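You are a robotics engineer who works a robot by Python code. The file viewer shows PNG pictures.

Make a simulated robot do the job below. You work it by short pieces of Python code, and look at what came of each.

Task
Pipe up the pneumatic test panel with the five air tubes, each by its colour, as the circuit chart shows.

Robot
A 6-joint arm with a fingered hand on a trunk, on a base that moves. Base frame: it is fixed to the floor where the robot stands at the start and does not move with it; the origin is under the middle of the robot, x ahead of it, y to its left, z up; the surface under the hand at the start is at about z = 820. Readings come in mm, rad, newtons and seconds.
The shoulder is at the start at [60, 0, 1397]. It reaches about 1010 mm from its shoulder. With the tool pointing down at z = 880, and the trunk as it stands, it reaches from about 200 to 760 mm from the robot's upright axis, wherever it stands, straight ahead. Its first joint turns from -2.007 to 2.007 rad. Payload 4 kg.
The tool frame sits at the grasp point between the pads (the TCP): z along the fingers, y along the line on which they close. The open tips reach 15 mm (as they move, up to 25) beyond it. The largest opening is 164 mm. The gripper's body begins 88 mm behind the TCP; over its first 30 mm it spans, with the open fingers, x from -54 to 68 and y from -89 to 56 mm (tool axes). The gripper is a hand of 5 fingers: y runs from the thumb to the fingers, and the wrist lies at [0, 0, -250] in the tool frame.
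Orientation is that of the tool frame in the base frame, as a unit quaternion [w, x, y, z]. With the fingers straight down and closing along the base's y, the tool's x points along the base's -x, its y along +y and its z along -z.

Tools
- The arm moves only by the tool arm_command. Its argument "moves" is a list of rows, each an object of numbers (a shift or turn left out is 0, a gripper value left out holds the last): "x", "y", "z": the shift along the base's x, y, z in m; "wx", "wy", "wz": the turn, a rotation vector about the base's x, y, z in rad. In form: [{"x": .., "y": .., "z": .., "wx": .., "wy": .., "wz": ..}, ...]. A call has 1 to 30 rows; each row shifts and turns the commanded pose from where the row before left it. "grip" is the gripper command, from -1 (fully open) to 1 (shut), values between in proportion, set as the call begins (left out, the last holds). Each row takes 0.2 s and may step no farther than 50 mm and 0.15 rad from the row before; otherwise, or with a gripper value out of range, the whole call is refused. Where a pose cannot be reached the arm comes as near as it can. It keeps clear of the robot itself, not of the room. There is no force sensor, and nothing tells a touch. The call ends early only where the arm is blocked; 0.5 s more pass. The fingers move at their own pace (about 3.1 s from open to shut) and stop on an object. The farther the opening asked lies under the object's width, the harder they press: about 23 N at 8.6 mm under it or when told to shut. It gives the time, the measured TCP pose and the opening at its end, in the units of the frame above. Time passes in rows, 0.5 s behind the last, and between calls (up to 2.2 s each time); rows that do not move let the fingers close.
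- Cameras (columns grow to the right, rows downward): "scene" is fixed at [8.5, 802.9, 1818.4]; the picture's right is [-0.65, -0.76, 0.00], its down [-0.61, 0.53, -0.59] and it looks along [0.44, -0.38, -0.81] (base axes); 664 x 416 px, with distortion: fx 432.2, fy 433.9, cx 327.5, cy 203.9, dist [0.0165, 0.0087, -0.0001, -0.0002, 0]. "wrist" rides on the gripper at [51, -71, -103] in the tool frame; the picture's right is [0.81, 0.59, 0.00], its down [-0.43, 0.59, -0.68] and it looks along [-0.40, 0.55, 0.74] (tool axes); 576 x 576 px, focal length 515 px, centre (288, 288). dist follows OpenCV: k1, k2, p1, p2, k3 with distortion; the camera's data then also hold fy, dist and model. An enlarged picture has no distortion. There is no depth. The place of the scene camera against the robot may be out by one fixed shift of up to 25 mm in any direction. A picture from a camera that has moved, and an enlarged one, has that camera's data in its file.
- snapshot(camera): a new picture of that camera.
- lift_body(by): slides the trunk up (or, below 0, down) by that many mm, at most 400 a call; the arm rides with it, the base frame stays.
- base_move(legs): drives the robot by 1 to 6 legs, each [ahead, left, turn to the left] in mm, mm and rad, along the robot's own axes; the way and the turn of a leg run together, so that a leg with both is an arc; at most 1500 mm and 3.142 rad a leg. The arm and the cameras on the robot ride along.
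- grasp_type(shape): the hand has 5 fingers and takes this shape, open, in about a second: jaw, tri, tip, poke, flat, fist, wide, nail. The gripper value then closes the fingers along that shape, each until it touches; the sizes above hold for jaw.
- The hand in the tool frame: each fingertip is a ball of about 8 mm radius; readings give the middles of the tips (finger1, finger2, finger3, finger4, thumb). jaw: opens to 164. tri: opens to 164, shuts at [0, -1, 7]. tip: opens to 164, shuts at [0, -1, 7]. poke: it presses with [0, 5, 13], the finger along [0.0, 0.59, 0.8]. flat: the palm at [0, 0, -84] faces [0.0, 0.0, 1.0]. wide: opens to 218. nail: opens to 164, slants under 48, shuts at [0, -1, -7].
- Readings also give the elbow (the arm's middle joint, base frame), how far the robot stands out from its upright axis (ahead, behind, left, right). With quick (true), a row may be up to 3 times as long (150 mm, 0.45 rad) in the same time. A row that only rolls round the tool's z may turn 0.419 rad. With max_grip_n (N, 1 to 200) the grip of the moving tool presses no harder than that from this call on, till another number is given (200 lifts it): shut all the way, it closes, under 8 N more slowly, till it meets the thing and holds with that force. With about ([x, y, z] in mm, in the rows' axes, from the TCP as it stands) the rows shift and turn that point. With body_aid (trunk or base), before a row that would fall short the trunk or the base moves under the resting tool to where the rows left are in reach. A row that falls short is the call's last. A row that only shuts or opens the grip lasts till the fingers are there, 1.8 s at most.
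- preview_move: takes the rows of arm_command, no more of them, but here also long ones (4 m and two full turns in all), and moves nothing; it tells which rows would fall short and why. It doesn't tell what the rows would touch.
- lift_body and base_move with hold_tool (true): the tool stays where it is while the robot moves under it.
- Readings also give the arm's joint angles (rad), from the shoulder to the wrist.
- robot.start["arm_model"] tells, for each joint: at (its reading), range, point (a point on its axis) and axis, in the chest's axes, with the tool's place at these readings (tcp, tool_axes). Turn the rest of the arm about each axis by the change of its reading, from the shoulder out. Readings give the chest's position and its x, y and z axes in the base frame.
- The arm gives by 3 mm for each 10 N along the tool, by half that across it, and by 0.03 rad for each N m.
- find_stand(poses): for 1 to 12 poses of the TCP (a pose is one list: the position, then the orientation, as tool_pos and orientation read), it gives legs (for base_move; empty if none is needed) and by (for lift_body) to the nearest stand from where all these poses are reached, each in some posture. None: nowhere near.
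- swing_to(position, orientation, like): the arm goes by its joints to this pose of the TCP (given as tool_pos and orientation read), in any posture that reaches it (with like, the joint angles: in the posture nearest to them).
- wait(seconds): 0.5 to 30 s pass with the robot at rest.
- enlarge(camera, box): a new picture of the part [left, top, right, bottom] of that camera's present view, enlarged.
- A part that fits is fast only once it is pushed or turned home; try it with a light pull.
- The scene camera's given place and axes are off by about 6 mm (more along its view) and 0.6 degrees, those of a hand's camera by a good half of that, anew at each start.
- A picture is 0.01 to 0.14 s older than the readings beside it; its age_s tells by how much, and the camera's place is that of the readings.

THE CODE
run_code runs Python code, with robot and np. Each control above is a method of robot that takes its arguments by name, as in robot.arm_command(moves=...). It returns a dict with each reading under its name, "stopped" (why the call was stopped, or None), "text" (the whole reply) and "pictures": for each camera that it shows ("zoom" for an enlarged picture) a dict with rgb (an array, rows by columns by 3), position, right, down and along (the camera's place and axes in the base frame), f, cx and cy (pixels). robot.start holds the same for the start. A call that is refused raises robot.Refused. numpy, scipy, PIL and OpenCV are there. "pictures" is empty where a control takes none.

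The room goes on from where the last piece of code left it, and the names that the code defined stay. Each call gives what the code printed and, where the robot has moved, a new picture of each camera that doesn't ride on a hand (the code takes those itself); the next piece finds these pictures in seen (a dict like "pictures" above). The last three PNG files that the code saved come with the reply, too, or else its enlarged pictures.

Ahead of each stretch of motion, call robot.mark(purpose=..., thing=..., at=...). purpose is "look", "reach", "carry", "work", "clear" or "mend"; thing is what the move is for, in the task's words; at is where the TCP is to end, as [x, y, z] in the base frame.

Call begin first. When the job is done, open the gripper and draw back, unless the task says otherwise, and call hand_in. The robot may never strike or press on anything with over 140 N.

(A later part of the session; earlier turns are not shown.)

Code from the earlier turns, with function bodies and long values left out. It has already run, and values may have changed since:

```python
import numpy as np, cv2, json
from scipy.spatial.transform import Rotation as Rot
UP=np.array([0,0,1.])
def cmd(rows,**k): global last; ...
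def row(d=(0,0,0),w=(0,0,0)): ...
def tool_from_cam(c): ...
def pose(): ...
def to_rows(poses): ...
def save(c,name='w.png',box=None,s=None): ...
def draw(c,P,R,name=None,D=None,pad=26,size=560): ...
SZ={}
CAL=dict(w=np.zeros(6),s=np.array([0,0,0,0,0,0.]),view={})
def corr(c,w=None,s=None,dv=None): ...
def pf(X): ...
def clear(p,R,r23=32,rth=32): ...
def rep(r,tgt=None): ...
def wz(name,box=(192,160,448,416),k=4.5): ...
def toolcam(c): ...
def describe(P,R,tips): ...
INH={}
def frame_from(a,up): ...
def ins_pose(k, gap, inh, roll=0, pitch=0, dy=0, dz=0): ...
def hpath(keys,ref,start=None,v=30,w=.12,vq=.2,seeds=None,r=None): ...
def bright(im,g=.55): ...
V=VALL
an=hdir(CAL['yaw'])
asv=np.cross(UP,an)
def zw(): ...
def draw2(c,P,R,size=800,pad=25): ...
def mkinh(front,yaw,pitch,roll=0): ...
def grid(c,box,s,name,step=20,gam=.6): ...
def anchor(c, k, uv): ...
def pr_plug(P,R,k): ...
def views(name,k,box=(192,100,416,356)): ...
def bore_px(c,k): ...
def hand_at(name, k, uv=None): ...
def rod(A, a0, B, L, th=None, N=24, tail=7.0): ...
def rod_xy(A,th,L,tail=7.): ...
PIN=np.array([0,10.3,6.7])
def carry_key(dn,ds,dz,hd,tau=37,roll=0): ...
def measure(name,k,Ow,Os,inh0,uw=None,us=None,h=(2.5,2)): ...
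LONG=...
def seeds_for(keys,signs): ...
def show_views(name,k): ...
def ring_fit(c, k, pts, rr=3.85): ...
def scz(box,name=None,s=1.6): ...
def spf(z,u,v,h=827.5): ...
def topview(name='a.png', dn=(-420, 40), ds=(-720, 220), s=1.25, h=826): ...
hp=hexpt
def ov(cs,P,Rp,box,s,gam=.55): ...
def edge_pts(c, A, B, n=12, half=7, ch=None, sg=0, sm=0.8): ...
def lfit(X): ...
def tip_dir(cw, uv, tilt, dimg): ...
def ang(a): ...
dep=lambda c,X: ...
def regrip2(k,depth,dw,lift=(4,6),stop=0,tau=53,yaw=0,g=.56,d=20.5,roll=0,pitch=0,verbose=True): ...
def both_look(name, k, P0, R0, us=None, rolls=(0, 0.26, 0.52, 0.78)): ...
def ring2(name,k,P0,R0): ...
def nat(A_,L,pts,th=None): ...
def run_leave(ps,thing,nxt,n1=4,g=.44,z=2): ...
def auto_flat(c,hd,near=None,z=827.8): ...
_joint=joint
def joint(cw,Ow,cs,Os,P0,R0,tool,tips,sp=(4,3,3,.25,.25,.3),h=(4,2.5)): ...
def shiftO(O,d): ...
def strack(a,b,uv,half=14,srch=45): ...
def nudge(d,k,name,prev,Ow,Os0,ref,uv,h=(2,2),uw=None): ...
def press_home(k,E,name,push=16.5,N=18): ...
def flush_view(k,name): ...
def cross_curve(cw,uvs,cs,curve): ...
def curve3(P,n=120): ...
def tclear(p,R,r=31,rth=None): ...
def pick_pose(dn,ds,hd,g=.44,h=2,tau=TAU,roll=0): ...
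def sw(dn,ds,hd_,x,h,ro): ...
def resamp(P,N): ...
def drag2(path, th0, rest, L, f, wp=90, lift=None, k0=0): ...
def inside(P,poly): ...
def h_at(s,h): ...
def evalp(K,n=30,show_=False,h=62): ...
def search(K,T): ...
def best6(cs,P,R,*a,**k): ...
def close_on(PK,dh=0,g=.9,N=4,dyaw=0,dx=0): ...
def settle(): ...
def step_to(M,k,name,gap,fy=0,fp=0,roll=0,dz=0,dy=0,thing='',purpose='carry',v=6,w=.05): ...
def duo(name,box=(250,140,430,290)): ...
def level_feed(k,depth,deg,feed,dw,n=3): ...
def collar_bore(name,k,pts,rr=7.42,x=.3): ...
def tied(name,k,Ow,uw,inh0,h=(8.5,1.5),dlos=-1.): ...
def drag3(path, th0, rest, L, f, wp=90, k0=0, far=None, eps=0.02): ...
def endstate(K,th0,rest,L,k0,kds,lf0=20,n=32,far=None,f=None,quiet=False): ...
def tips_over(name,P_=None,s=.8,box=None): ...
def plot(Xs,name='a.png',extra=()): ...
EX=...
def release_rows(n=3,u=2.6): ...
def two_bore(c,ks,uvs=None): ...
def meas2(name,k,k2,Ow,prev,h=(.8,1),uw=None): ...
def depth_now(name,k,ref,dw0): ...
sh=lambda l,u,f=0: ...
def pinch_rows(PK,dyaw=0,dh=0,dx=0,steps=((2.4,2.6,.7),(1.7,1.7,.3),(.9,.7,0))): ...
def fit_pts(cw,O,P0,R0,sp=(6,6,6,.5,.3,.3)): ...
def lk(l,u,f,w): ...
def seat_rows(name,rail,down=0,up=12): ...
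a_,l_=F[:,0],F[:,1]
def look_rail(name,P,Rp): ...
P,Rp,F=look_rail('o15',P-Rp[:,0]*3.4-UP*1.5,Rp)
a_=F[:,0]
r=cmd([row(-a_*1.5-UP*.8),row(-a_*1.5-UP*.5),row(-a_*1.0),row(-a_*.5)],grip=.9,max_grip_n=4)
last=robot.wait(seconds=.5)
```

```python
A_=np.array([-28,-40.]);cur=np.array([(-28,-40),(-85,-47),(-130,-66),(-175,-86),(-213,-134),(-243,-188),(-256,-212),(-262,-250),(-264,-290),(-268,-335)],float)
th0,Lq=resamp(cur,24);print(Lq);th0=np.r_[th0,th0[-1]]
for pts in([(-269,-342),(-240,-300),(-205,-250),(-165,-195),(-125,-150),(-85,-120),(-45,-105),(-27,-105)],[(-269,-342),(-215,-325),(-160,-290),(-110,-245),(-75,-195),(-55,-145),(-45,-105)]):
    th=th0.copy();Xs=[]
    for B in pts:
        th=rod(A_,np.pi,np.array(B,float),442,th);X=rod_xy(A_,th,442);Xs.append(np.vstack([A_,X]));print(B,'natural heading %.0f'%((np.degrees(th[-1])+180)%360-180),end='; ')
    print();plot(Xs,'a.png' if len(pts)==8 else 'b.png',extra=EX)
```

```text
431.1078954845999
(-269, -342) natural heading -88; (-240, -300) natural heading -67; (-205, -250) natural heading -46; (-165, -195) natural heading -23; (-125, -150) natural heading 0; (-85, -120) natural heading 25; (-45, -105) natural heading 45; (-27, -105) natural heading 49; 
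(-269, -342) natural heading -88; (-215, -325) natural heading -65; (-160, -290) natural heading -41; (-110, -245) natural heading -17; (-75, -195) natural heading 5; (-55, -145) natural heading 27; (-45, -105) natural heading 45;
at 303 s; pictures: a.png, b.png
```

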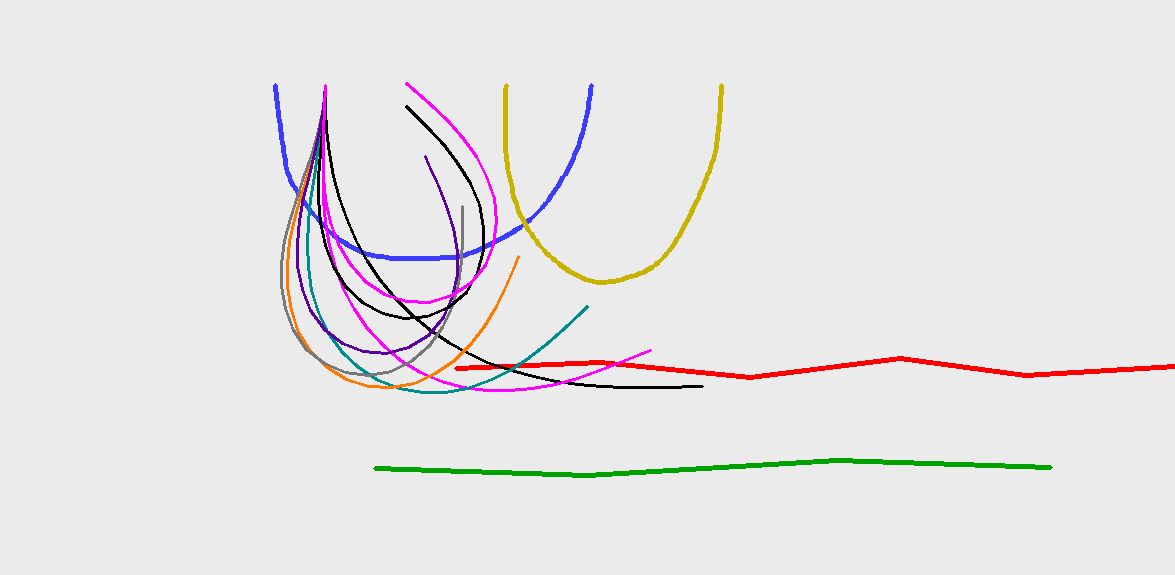

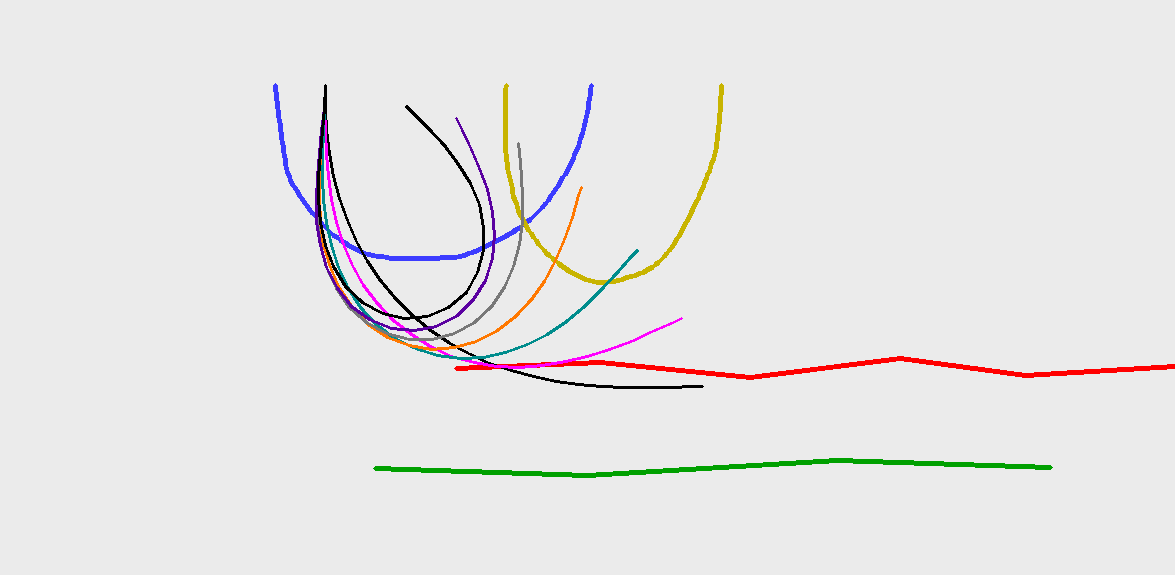

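```python
def held_fit(name,inh0,rolls=(-.15,0,.15),dxs=(-3,0,3),n=4):
    c=toolcam(V[name]);best=None
    for ro in rolls:
      for dx in dxs:
        o=best6([c],inh0[0]+inh0[1][:,0]*dx,inh0[1]@Rot.from_euler('x',ro).as_matrix(),n=n,sp=(1.2,1,1,.04,.04,.05))
        if best is None or o[0]>best[0]: best=o
    INH[name]=best[1:3];print('score',round(best[0]));describe(*INH[name],V[name]['tips']);save(draw2(c,*INH[name],size=700),'a.png',s=1);return INH[name]
inh=held_fit('o17',mkinh((16,-.5,-11),0,-10))
```

```text
score 49
front(level frame) [14.25  0.27 -8.72] tip [27.53  0.23 -6.29] yaw,pitch(down+),roll [ -0.19 -10.4   -6.81]
   finger 1 in plug frame [-20.85 -14.21  -2.82]
   finger 2 in plug frame [-20.56  12.6   -0.45]
   finger 4 in plug frame [ 5.26 -2.74 19.  ]
at 303 s; pictures: a.png
```

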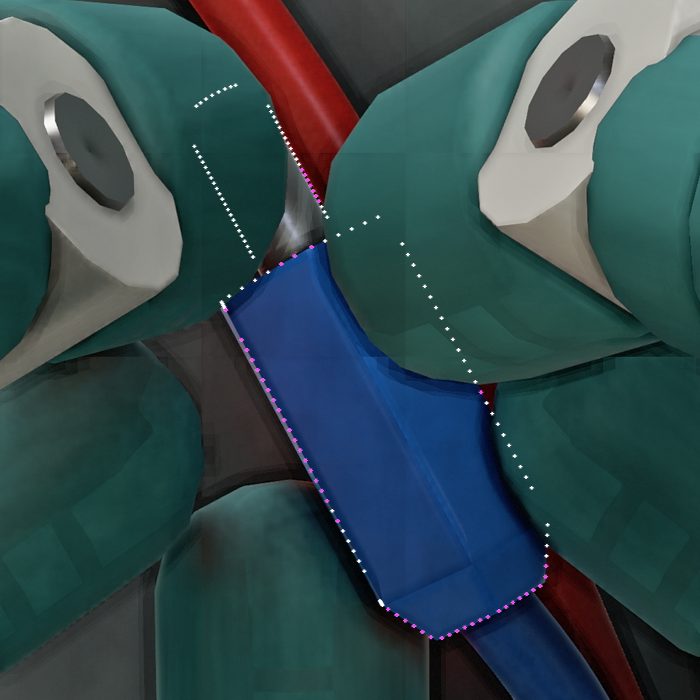

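```python
PIN0=PIN.copy();PIN=np.array([0,14.3,5.5])
end=ins_pose('VP',13,inh,pitch=np.radians(-4))
print('end tau',np.degrees(np.arccos(-end[1][2,2])),[clear(*ins_pose('VP',g_,inh,pitch=np.radians(pt)),19,19) for g_,pt in((13,-4),(0,-2),(-7.4,-2))])
keys=[carry_key(-266,-340,-22,-94,41),carry_key(-228,-310,5,-70,44),carry_key(-178,-255,14,-38,45),carry_key(-130,-188,16,-9,45),carry_key(-85,-132,10,0,44),end]
sd=seeds_for(keys,[-1]*6);poses,qs=hpath(keys,PIN,seeds=sd,v=28,w=.11,vq=.22)
def rep3(poses,qs,r23=17,rth=19,st=1):
  for i,(P_,q) in enumerate(zip(poses,qs)):
    if i%st and i<len(poses)-1: continue
    a=P_[1]@np.array([0,-np.cos(np.radians(37)),np.sin(np.radians(37))]);lft=P_[1]@[-1,0,0]
    print(i,pf(P_[0]+P_[1]@PIN)[0].round(0),'hd %.0f pitch %.0f roll %.0f'%(np.degrees(np.arctan2(a@asv,a@an)),np.degrees(np.arcsin(a[2])),np.degrees(np.arcsin(lft[2]))),q[4:].round(2),*tclear(*P_,r23,rth)[:3],clear(*P_,r23,rth)[0])
rep3(poses,qs);t=robot.preview_move(moves=to_rows(poses))['text'];print(t[:22])
```

```text
end tau 40.604867303806905 [(np.float64(15.6), 'th', 'VP'), (np.float64(4.2), 'th', 'VP'), (np.float64(0.5), 'th', 'VP')]
[[2.64, -1.32, 2.62], [2.42, -1.25, 2.42], [2.13, -0.99, 2.18], [1.89, -0.65, 1.96], [1.97, -0.55, 1.72], [2.21, -0.58, 1.45]]
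0 [-269. -346.  -40.] hd -95 pitch 0 roll -0 [ 2.67 -1.23  2.63] 43.2 f3 y 180.0
1 [-268. -343.  -31.] hd -95 pitch 2 roll -0 [ 2.65 -1.28  2.63] 43.8 f3 y 179.4
2 [-263. -337.  -17.] hd -92 pitch 4 roll 1 [ 2.62 -1.32  2.62] 46.9 f3 y 178.7
3 [-254. -329.   -7.] hd -86 pitch 5 roll 1 [ 2.56 -1.31  2.57] 49.4 f3 y 175.3
4 [-244. -322.   -1.] hd -80 pitch 6 roll 1 [ 2.51 -1.29  2.51] 49.3 f3 y 171.3
5 [-234. -315.    3.] hd -74 pitch 6 roll 0 [ 2.45 -1.27  2.45] 46.1 f3 y 161.7
6 [-224. -306.    6.] hd -68 pitch 7 roll -0 [ 2.4  -1.24  2.4 ] 42.6 f3 y 153.4
7 [-215. -297.    9.] hd -62 pitch 8 roll -0 [ 2.34 -1.21  2.35] 40.2 f3 y 147.1
8 [-205. -287.   11.] hd -55 pitch 8 roll -0 [ 2.29 -1.16  2.31] 38.1 f3 y 141.4
9 [-196. -276.   12.] hd -49 pitch 8 roll -0 [ 2.23 -1.1   2.26] 38.2 f3 y 134.0
10 [-186. -265.   13.] hd -43 pitch 8 roll 0 [ 2.18 -1.04  2.22] 38.9 f3 y 127.0
11 [-176. -253.   14.] hd -37 pitch 8 roll -0 [ 2.12 -0.98  2.17] 37.4 f3 y 120.0
12 [-168. -241.   15.] hd -31 pitch 8 roll -0 [ 2.07 -0.91  2.13] 35.5 f3 y 113.7
13 [-159. -230.   15.] hd -25 pitch 8 roll -0 [ 2.01 -0.84  2.09] 33.3 f3 y 107.7
14 [-150. -217.   16.] hd -18 pitch 8 roll -0 [ 1.95 -0.77  2.05] 30.3 f3 y 99.4
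15 [-139. -200.   16.] hd -12 pitch 8 roll -0 [ 1.9  -0.69  2.  ] 27.7 f3 y 88.0
16 [-123. -179.   16.] hd -7 pitch 8 roll 0 [ 1.9  -0.63  1.92] 24.3 f2 y 71.2
17 [-107. -157.   14.] hd -4 pitch 7 roll 1 [ 1.92 -0.58  1.84] 24.2 f2 y 59.6
18 [ -89. -137.   11.] hd -1 pitch 7 roll 0 [ 1.96 -0.56  1.75] 31.0 f2 y 49.3
19 [ -70. -119.    5.] hd 1 pitch 6 roll -0 [ 2.05 -0.56  1.62] 37.7 f2 y 42.8
20 [ -55. -110.   -1.] hd 1 pitch 5 roll -0 [ 2.15 -0.57  1.51] 40.1 f1 y 24.6
21 [ -47. -105.   -4.] hd 0 pitch 4 roll 0 [ 2.21 -0.58  1.45] 41.1 f1 y 15.6
every row is in reach
at 306 s; pictures: scene
```

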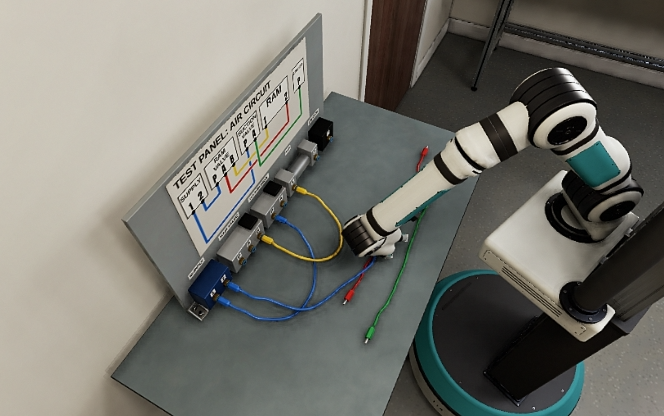

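```python
robot.mark(purpose='carry',thing='second blue tube to '+LONG['VP'],at=poses[-1][0].tolist())
r=cmd(to_rows(poses));rep(r,poses[-1]);print(r['fingertips']);settle();show_views('p1','VP')
```

```text
t 310.5 stop None tcp [683.51 380.83 885.5 ] cam-tcp [683.01 380.85 886.2 ] w 29.7 q [-1.126, 0.789, 0.0, 1.422, 2.206, -0.574, 1.461]
 tips [12.7, 14.3, 4.6] [-12.8, 14.3, 5.7] [0.2, -19.0, 4.1]
 err [-0.45 -0.26  0.47] rot(mrad) [1.45 3.07 2.22]
[[13.8, -3.9, 3.0], [12.7, 14.3, 4.6], [-12.8, 14.3, 5.7], [-16.6, -4.9, 4.1], [0.2, -19.0, 4.1]]
bores [236.27 230.06] [308.19 197.74]
at 312 s; pictures: scene, a.png, b.png
```

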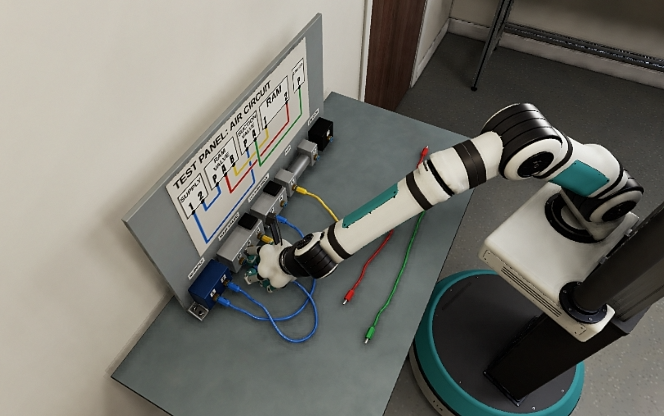

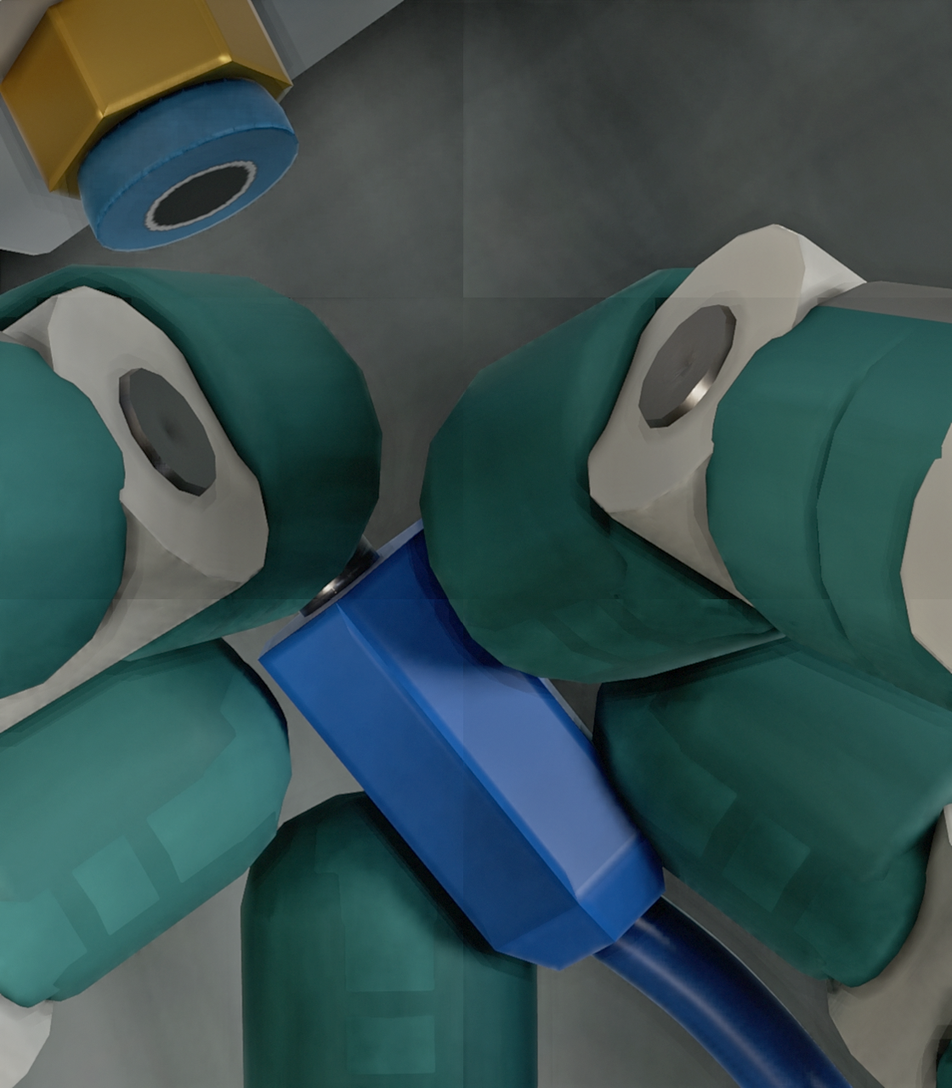

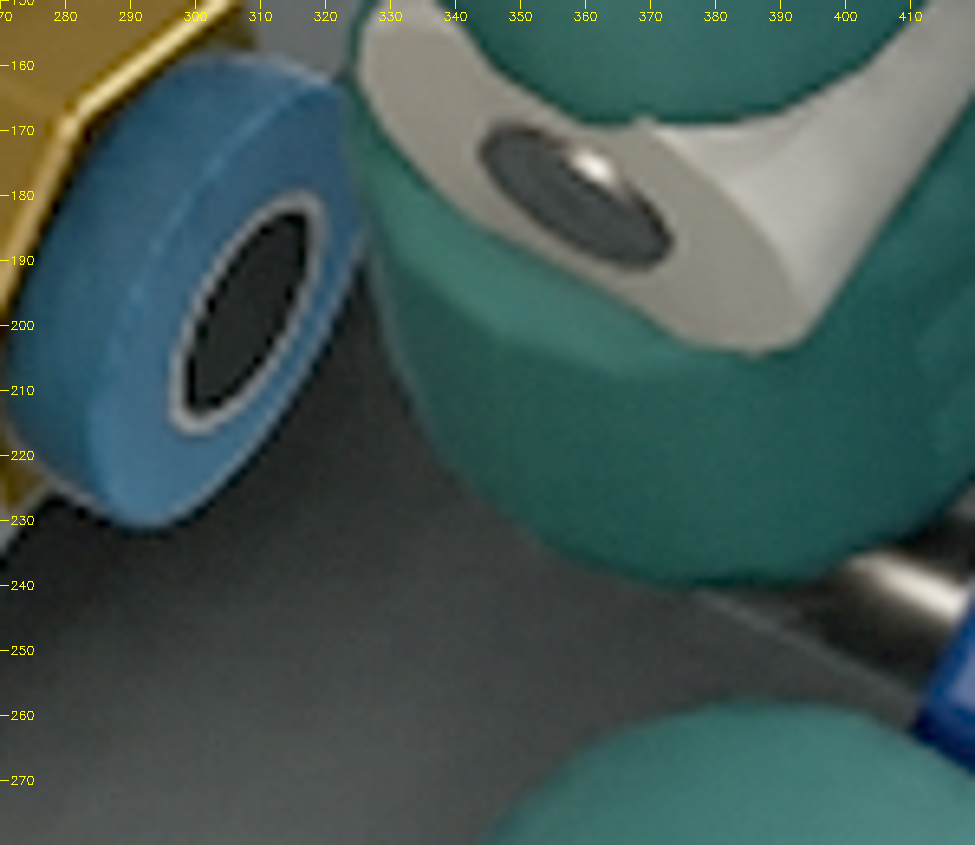

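```python
s=1/.85
Ow=[('p',hp(0,0),(259*s,660*s),2),('p',hp(0,60),(336*s,605*s),2),('p',hp(-24,60),(577*s,899*s),2.5),('p',hp(-24,0),(496*s,951*s),2.5),('p',hp(-28,0,5),(558*s,969*s),3),('p',hp(-28,60,5),(614*s,940*s),4),('p',hp(-28,120,5),(664*s,893*s),4),('l',(hp(-24,120),hp(0,120)),[(545*s,683*s),(588*s,738*s)],3)]
Os=[('s',-1,[(378,241),(410,257)],.5)]
i0=mkinh((14,3,-5),10,-22,25)
p,R,dw,cw=hand_at('p1','VP');P,Rp=fit_pts(cw,Ow,p+R@i0[0],R@i0[1],sp=(9,9,9,.9,.5,.5));pr_plug(P,Rp,'VP');INH['p1']=(R.T@(P-p),R.T@Rp);describe(*INH['p1'],V['p1']['tips'])
cs=anchor(SZ['p1'],'VP',bore_px(SZ['p1'],'VP'))[0];save(np.hstack([draw(cw,P,Rp,size=700),draw(cs,P,Rp,size=700)]),'a.png',s=1)
```

```text
bore px [236.3 230.1] offset [-0.6 -0.6 -0.5]
res [ 0.2  0.4  0.1 -1.1  0.6  1.4 -0.2 -1.2  0.5  0.3  0.2 -0.   0.2 -1.   1.2  0.9] sd [0.15 0.14 0.91 0.02 0.02 0.01]
pinch place [[ -48.4 -105.6   -2. ]] [  7.3 -16.1  45. ]
tip rel port (in,left,up) [-15.5   3.5   7.6] yaw(left+),pitch(down+),roll [  7.3 -16.1  45. ]
front(level frame) [12.65  3.07 -3.89] tip [25.01  4.65  1.3 ] yaw,pitch(down+),roll [  7.27 -22.6   43.96]
   finger 1 in plug frame [-23.01 -10.18   8.51]
   finger 2 in plug frame [-19.58   6.4  -10.59]
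   finger 4 in plug frame [ 8.4   6.2  11.71]
at 312 s; pictures: a.png
```

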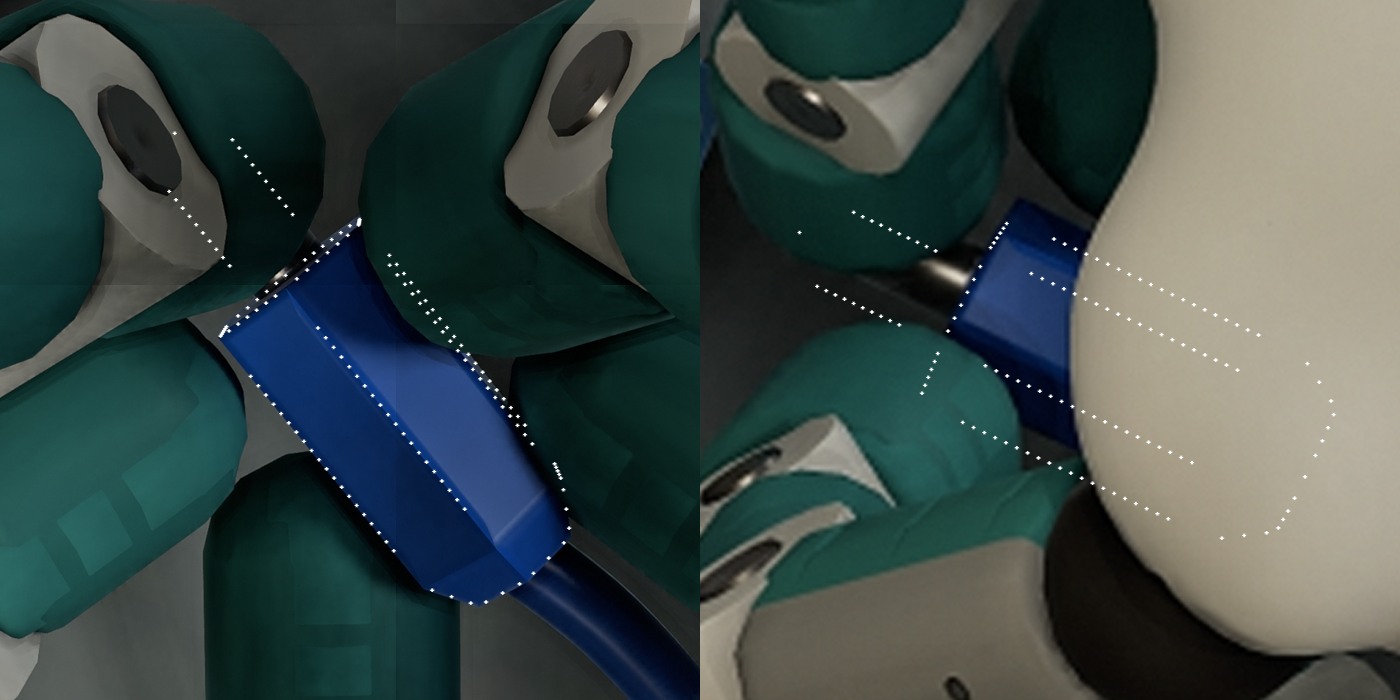

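```python
grid(SZ['p1'],(365,205,485,325),8,'a.png',10,.5);grid(V['p1'],(290,590,800,1160),1.9,'b.png',20,.55)
```

```text
at 312 s; pictures: a.png, b.png
```

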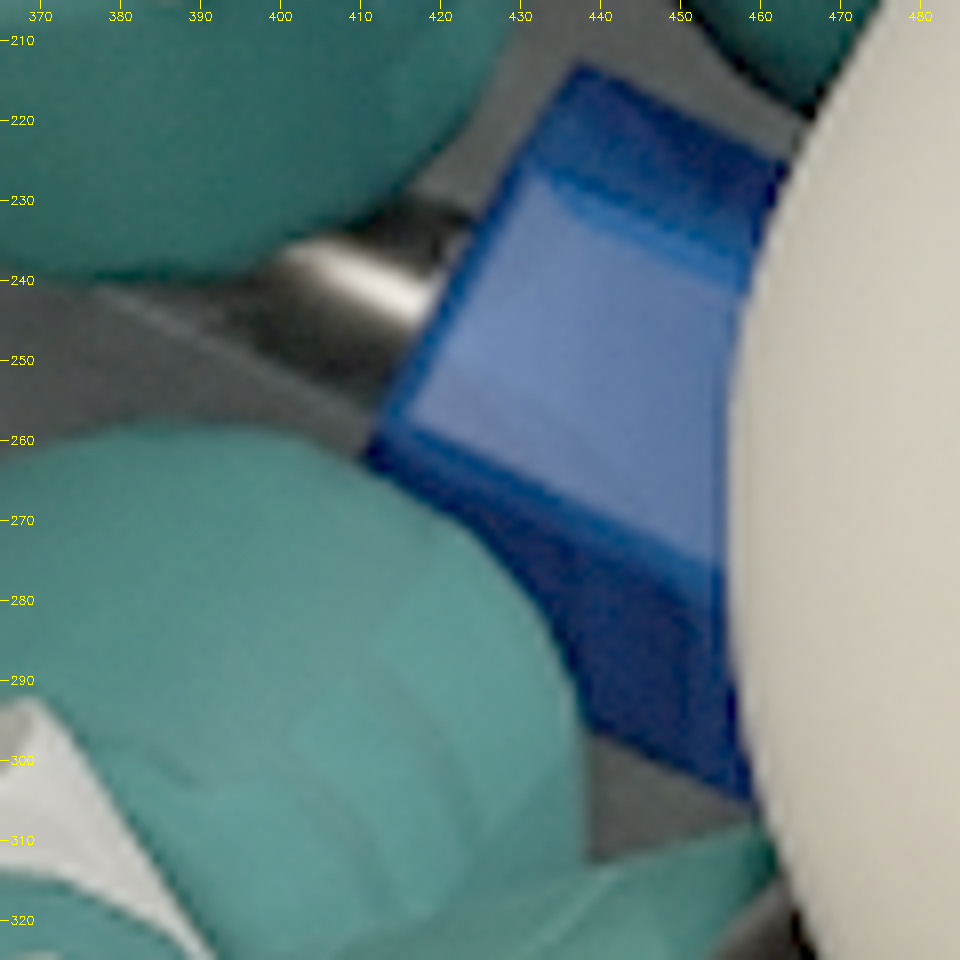

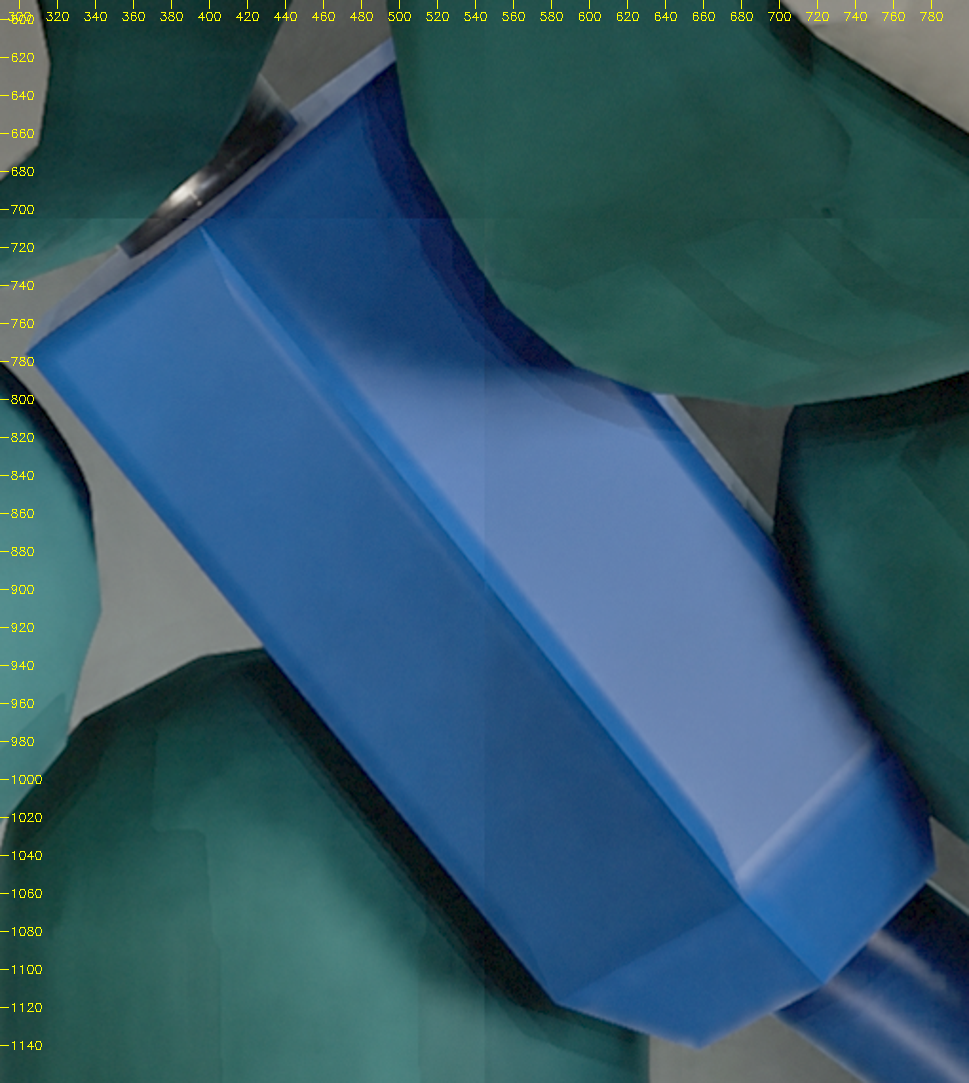

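```python
Ow=[('p',hp(0,0),(304,776),1.5),('p',hp(0,60),(396,708),1.5),('p',hp(-24,60),(679,1060),2),('p',hp(-24,0),(584,1119),2),('p',hp(-28,0,5),(658,1141),2),('p',hp(-28,60,5),(723,1107),2),('p',hp(-28,120,5),(782,1047),2.5),('l',(hp(-24,120),hp(0,120)),[(634,800),(695,875)],2),('s',1,[(428,630),(447,654)],2)]
Os=[('s',-1,[(378,241),(410,257)],.6),('s',1,[(417,228.5),(424,232)],.8),('p',hp(0,120),(437.5,212.5),.7),('p',hp(0,0),(412.5,259),1),('l',(hp(-24,120),hp(0,120)),[(463,225.5)],.5),('l',(hp(-24,0),hp(0,0)),[(455,279.5)],1),('l',(hp(-24,60),hp(0,60)),[(432,225.5),(459,239)],1),('l',(hp(-24,-60),hp(0,-60)),[(439,296.5),(458,305.5)],.6)]
joint=_joint;M=measure('p1','VP',Ow,Os,INH['p1'],h=(0,8))
```

```text
bore px [236.3 230.1] offset [-0.6 -0.6 -0.5]
res [ 0.4 -0.8  0.3  0.   1.1  1.4 -0.8 -1.4 -0.3  0.1  0.2  0.   0.3  0.1 -0.8 -0.1  1.1  1.1  1.6  0.9 -1.4 -1.5  0.3 -0.3 -0.6 -0.2 -1.7  0.2  0.8  0.4  0.5
  0.8  0.   0.3  0.7 -0.  -0.1  0.  -1.4 -2.2 -0.2]
sd [0.1  0.1  0.13 0.01 0.01 0.   0.34] dlos -1.39
tip rel port (in,left,up) [-16.    2.4  10. ] yaw(left+),pitch(down+),roll [  6.7 -16.7  44.9]
front(level frame) [12.5   2.54 -2.87] tip [24.82  3.99  2.46] yaw,pitch(down+),roll [  6.7  -23.25  43.95]
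   finger 1 in plug frame [-23.1  -10.53   7.72]
   finger 2 in plug frame [-19.93   6.13 -11.36]
   finger 4 in plug frame [ 8.38  5.8  10.52]
at 312 s; pictures: a.png
```

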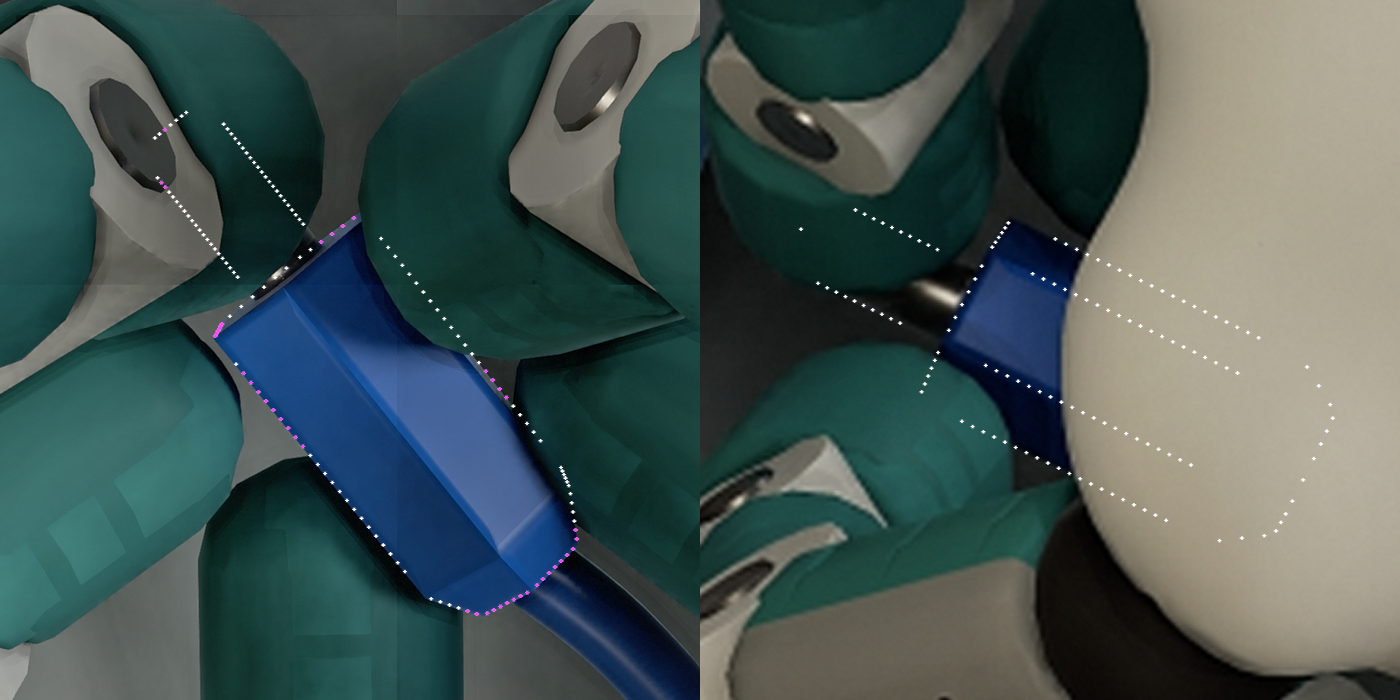

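```python
robot.mark(purpose='mend',thing='second blue tube: tighten the hold on its plug',at=pose()[0].tolist())
r=cmd([row(-an*1-UP*.8)]*3,grip=.9,max_grip_n=7);rep(r);print(r['fingertips']);settle();c,z=views('p2','VP');save(bright(c['rgb'],.7),'a.png',s=.85);grid(z,(280,150,480,330),5,'b.png',10,.6)
```

```text
t 314.0 stop None tcp [679.94 380.54 884.2 ] cam-tcp [680.27 380.27 884.72] w 27.6 q [-1.127, 0.787, 0.0, 1.429, 2.197, -0.571, 1.473]
 tips [12.0, 11.4, 4.3] [-13.2, 13.1, 4.1] [0.2, -17.0, 3.6]
[[12.1, -3.9, 2.3], [12.0, 11.4, 4.3], [-13.2, 13.1, 4.1], [-12.7, -4.5, 2.3], [0.2, -17.0, 3.6]]
at 314 s; pictures: scene, a.png, b.png
```

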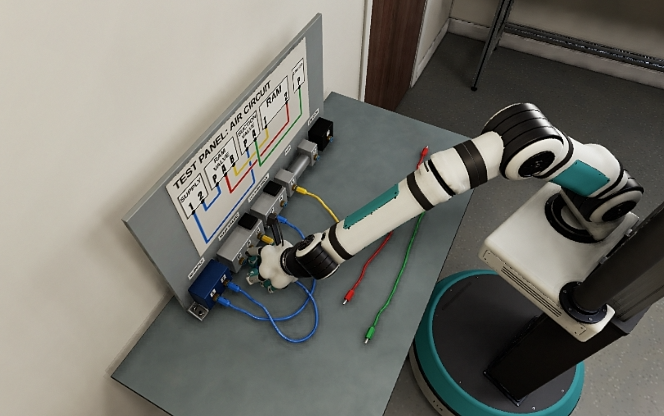

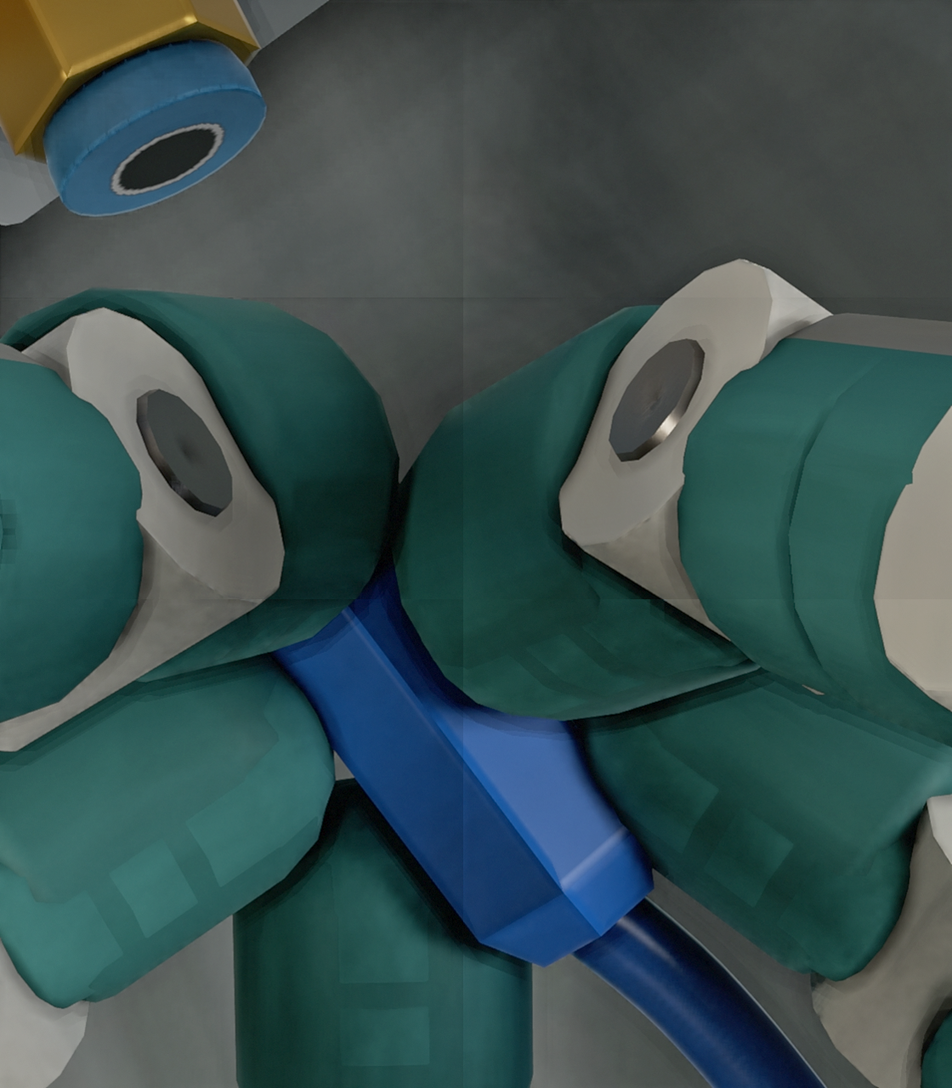

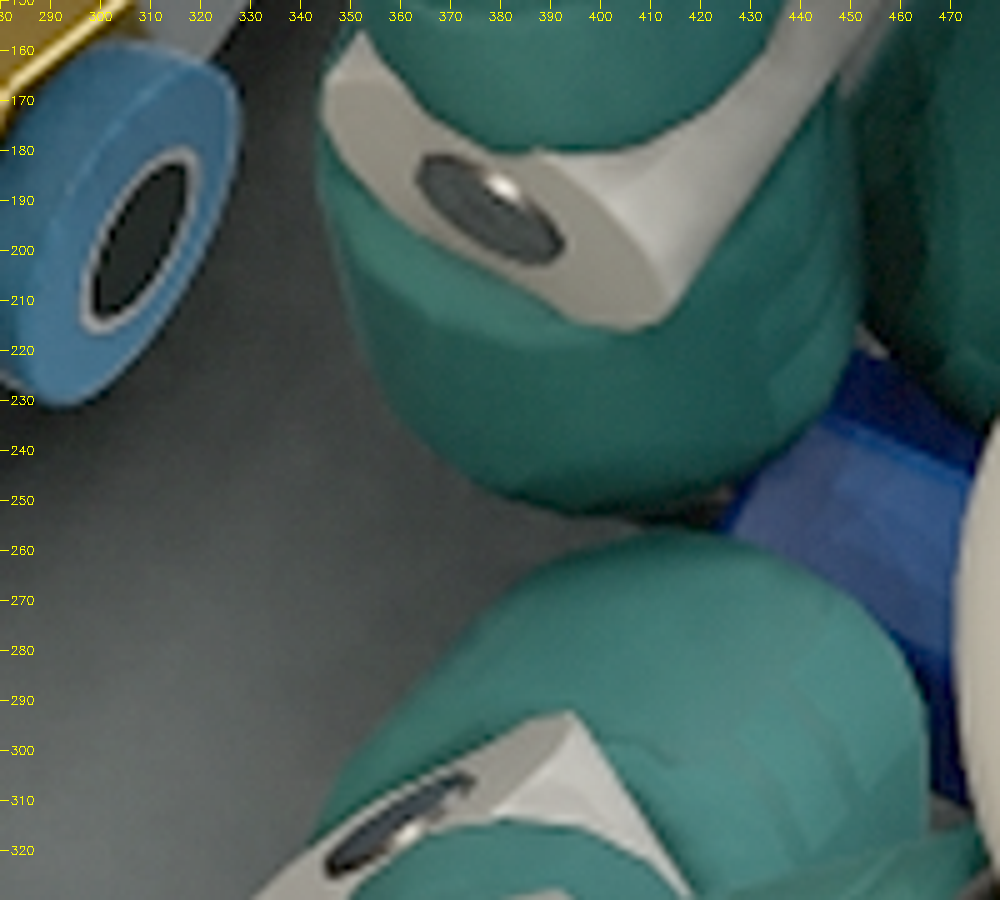

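```python
grid(V['p2'],(300,640,800,1160),2,'a.png',20,.5);grid(SZ['p2'],(390,210,490,330),8,'b.png',10,.5)
```

```text
at 314 s; pictures: a.png, b.png
```

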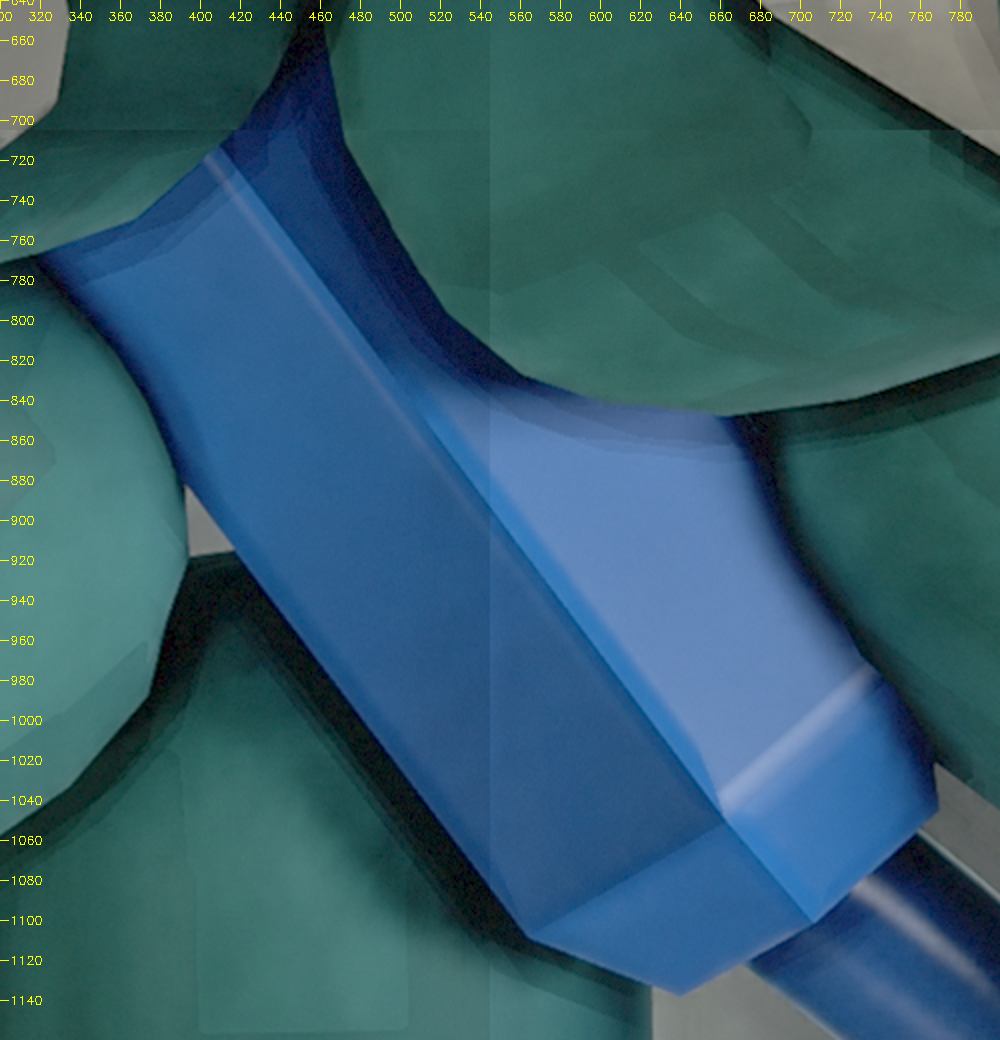

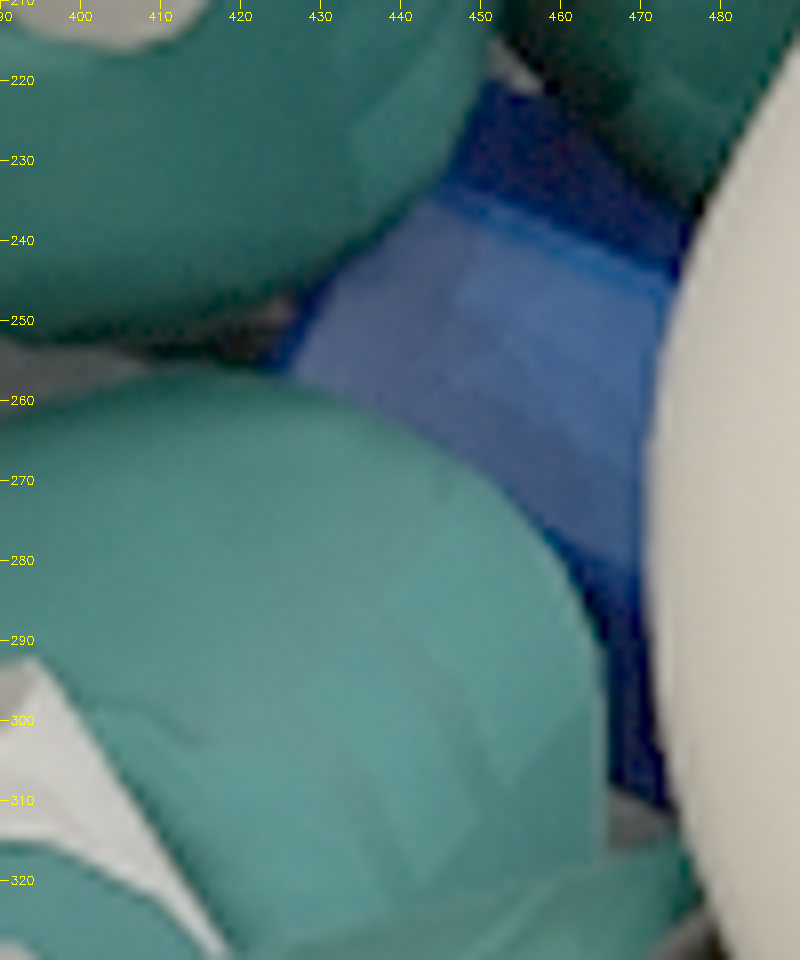

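```python
Ow=[('p',hp(-24,60),(661,1050),1.5),('p',hp(-24,0),(565,1109),1.5),('p',hp(-28,0,5),(640,1137),1.5),('p',hp(-28,60,5),(707,1101),1.5),('p',hp(-28,120,5),(769,1043),2),('l',(hp(-24,60),hp(0,60)),[(412,720),(510,850),(600,968)],2),('l',(hp(-24,0),hp(0,0)),[(393,882),(417,914)],1)]
Os=[('s',-1,[(404,253.5),(410,256)],.8),('l',(hp(-24,120),hp(0,120)),[(451,219.5),(457,222)],.5),('l',(hp(-24,60),hp(0,60)),[(445,233),(474,246)],1),('l',(hp(-24,-60),hp(0,-60)),[(466,308),(473,311.5)],.6),('l',(hp(0,0),hp(0,60)),[(424,255),(430,244)],.8)]
M=measure('p2','VP',Ow,Os,INH['p1'],h=(0,8));cf=wz('p2f',(0,0,576,384),3);dl=two_bore(cf,('VP','VA'))
```

```text
bore px [197. 187.] offset [-0.5 -0.6 -0.4]
res [ 1.   0.9 -0.5 -1.2  0.3 -0.2 -0.5 -0.1  0.2  0.5 -0.1 -0.2  0.2  0.3 -0.   1.9  2.2 -1.6 -1.1 -0.6 -0.3  0.7  0.3 -0.2  0.4  0.2  0.4  0.6  0.   0.2 -0.2
 -1.  -1.5 -0.2]
sd [0.11 0.1  0.15 0.01 0.01 0.   0.34] dlos -1.02
tip rel port (in,left,up) [-17.6   1.8   7.7] yaw(left+),pitch(down+),roll [  6.5 -12.9  45.1]
front(level frame) [13.42  2.36 -2.58] tip [26.08  3.77  1.9 ] yaw,pitch(down+),roll [  6.33 -19.38  44.21]
   finger 1 in plug frame [-21.3  -10.     7.34]
   finger 2 in plug frame [-20.27   6.98 -11.33]
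   finger 4 in plug frame [ 4.66  6.25 10.21]
[array([694.1, 412.2]), array([1060. ,  149.6])]
offset [-0.67 -0.7  -0.18] dlos -0.33 miss [np.float64(0.09), np.float64(0.09)] los [ 0.36  0.35 -0.87]
at 314 s; pictures: a.png
```

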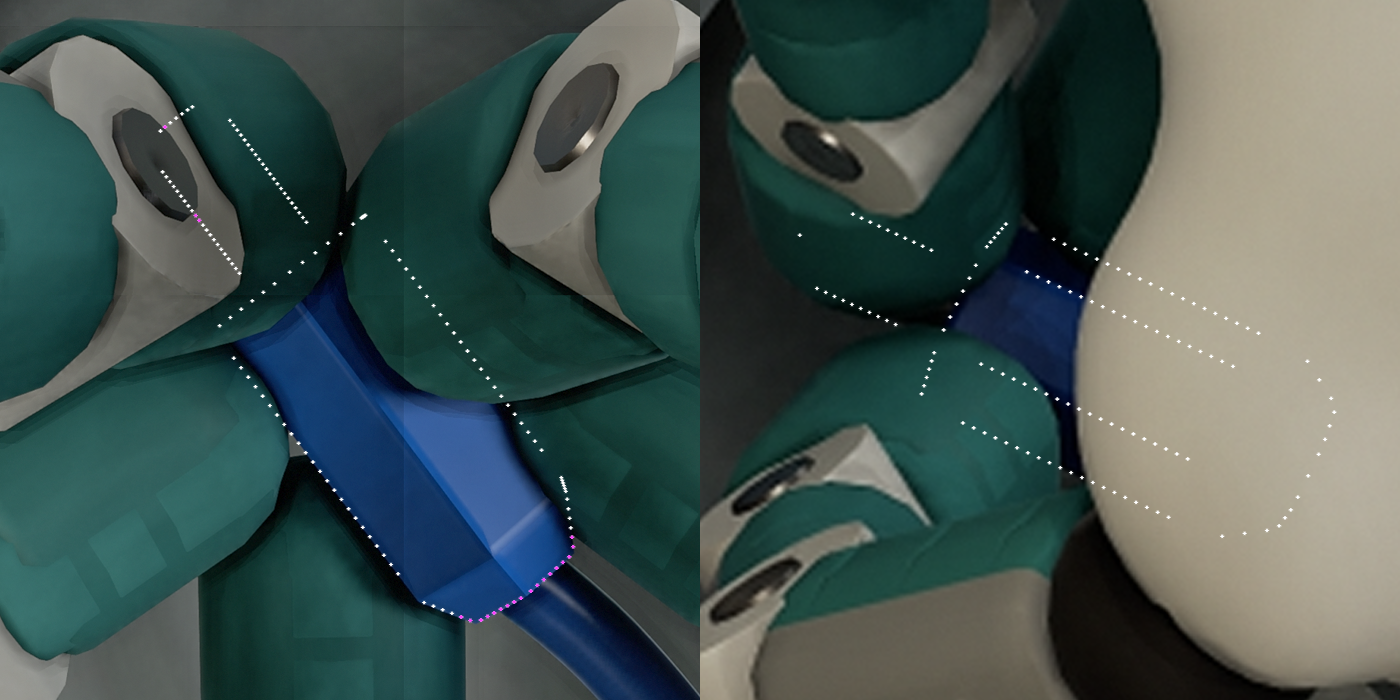

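```python
r=cmd([row(),row()],grip=.92,max_grip_n=11);rep(r);print(r['fingertips']);settle();c,z=views('p3','VP');grid(V['p3'],(240,330,800,1160),1.3,'a.png',20,.5);grid(z,(340,170,490,330),6,'b.png',10,.5)
```

```text
t 314.6 stop None tcp [680.3  380.61 884.2 ] cam-tcp [680.61 380.32 884.61] w 27.4 q [-1.127, 0.787, 0.0, 1.428, 2.197, -0.572, 1.471]
 tips [11.4, 12.2, 3.4] [-11.9, 11.6, 4.7] [-0.3, -16.1, 3.1]
[[11.5, -2.8, 1.9], [11.4, 12.2, 3.4], [-11.9, 11.6, 4.7], [-11.3, -4.0, 2.0], [-0.3, -16.1, 3.1]]
at 315 s; pictures: scene, a.png, b.png
```

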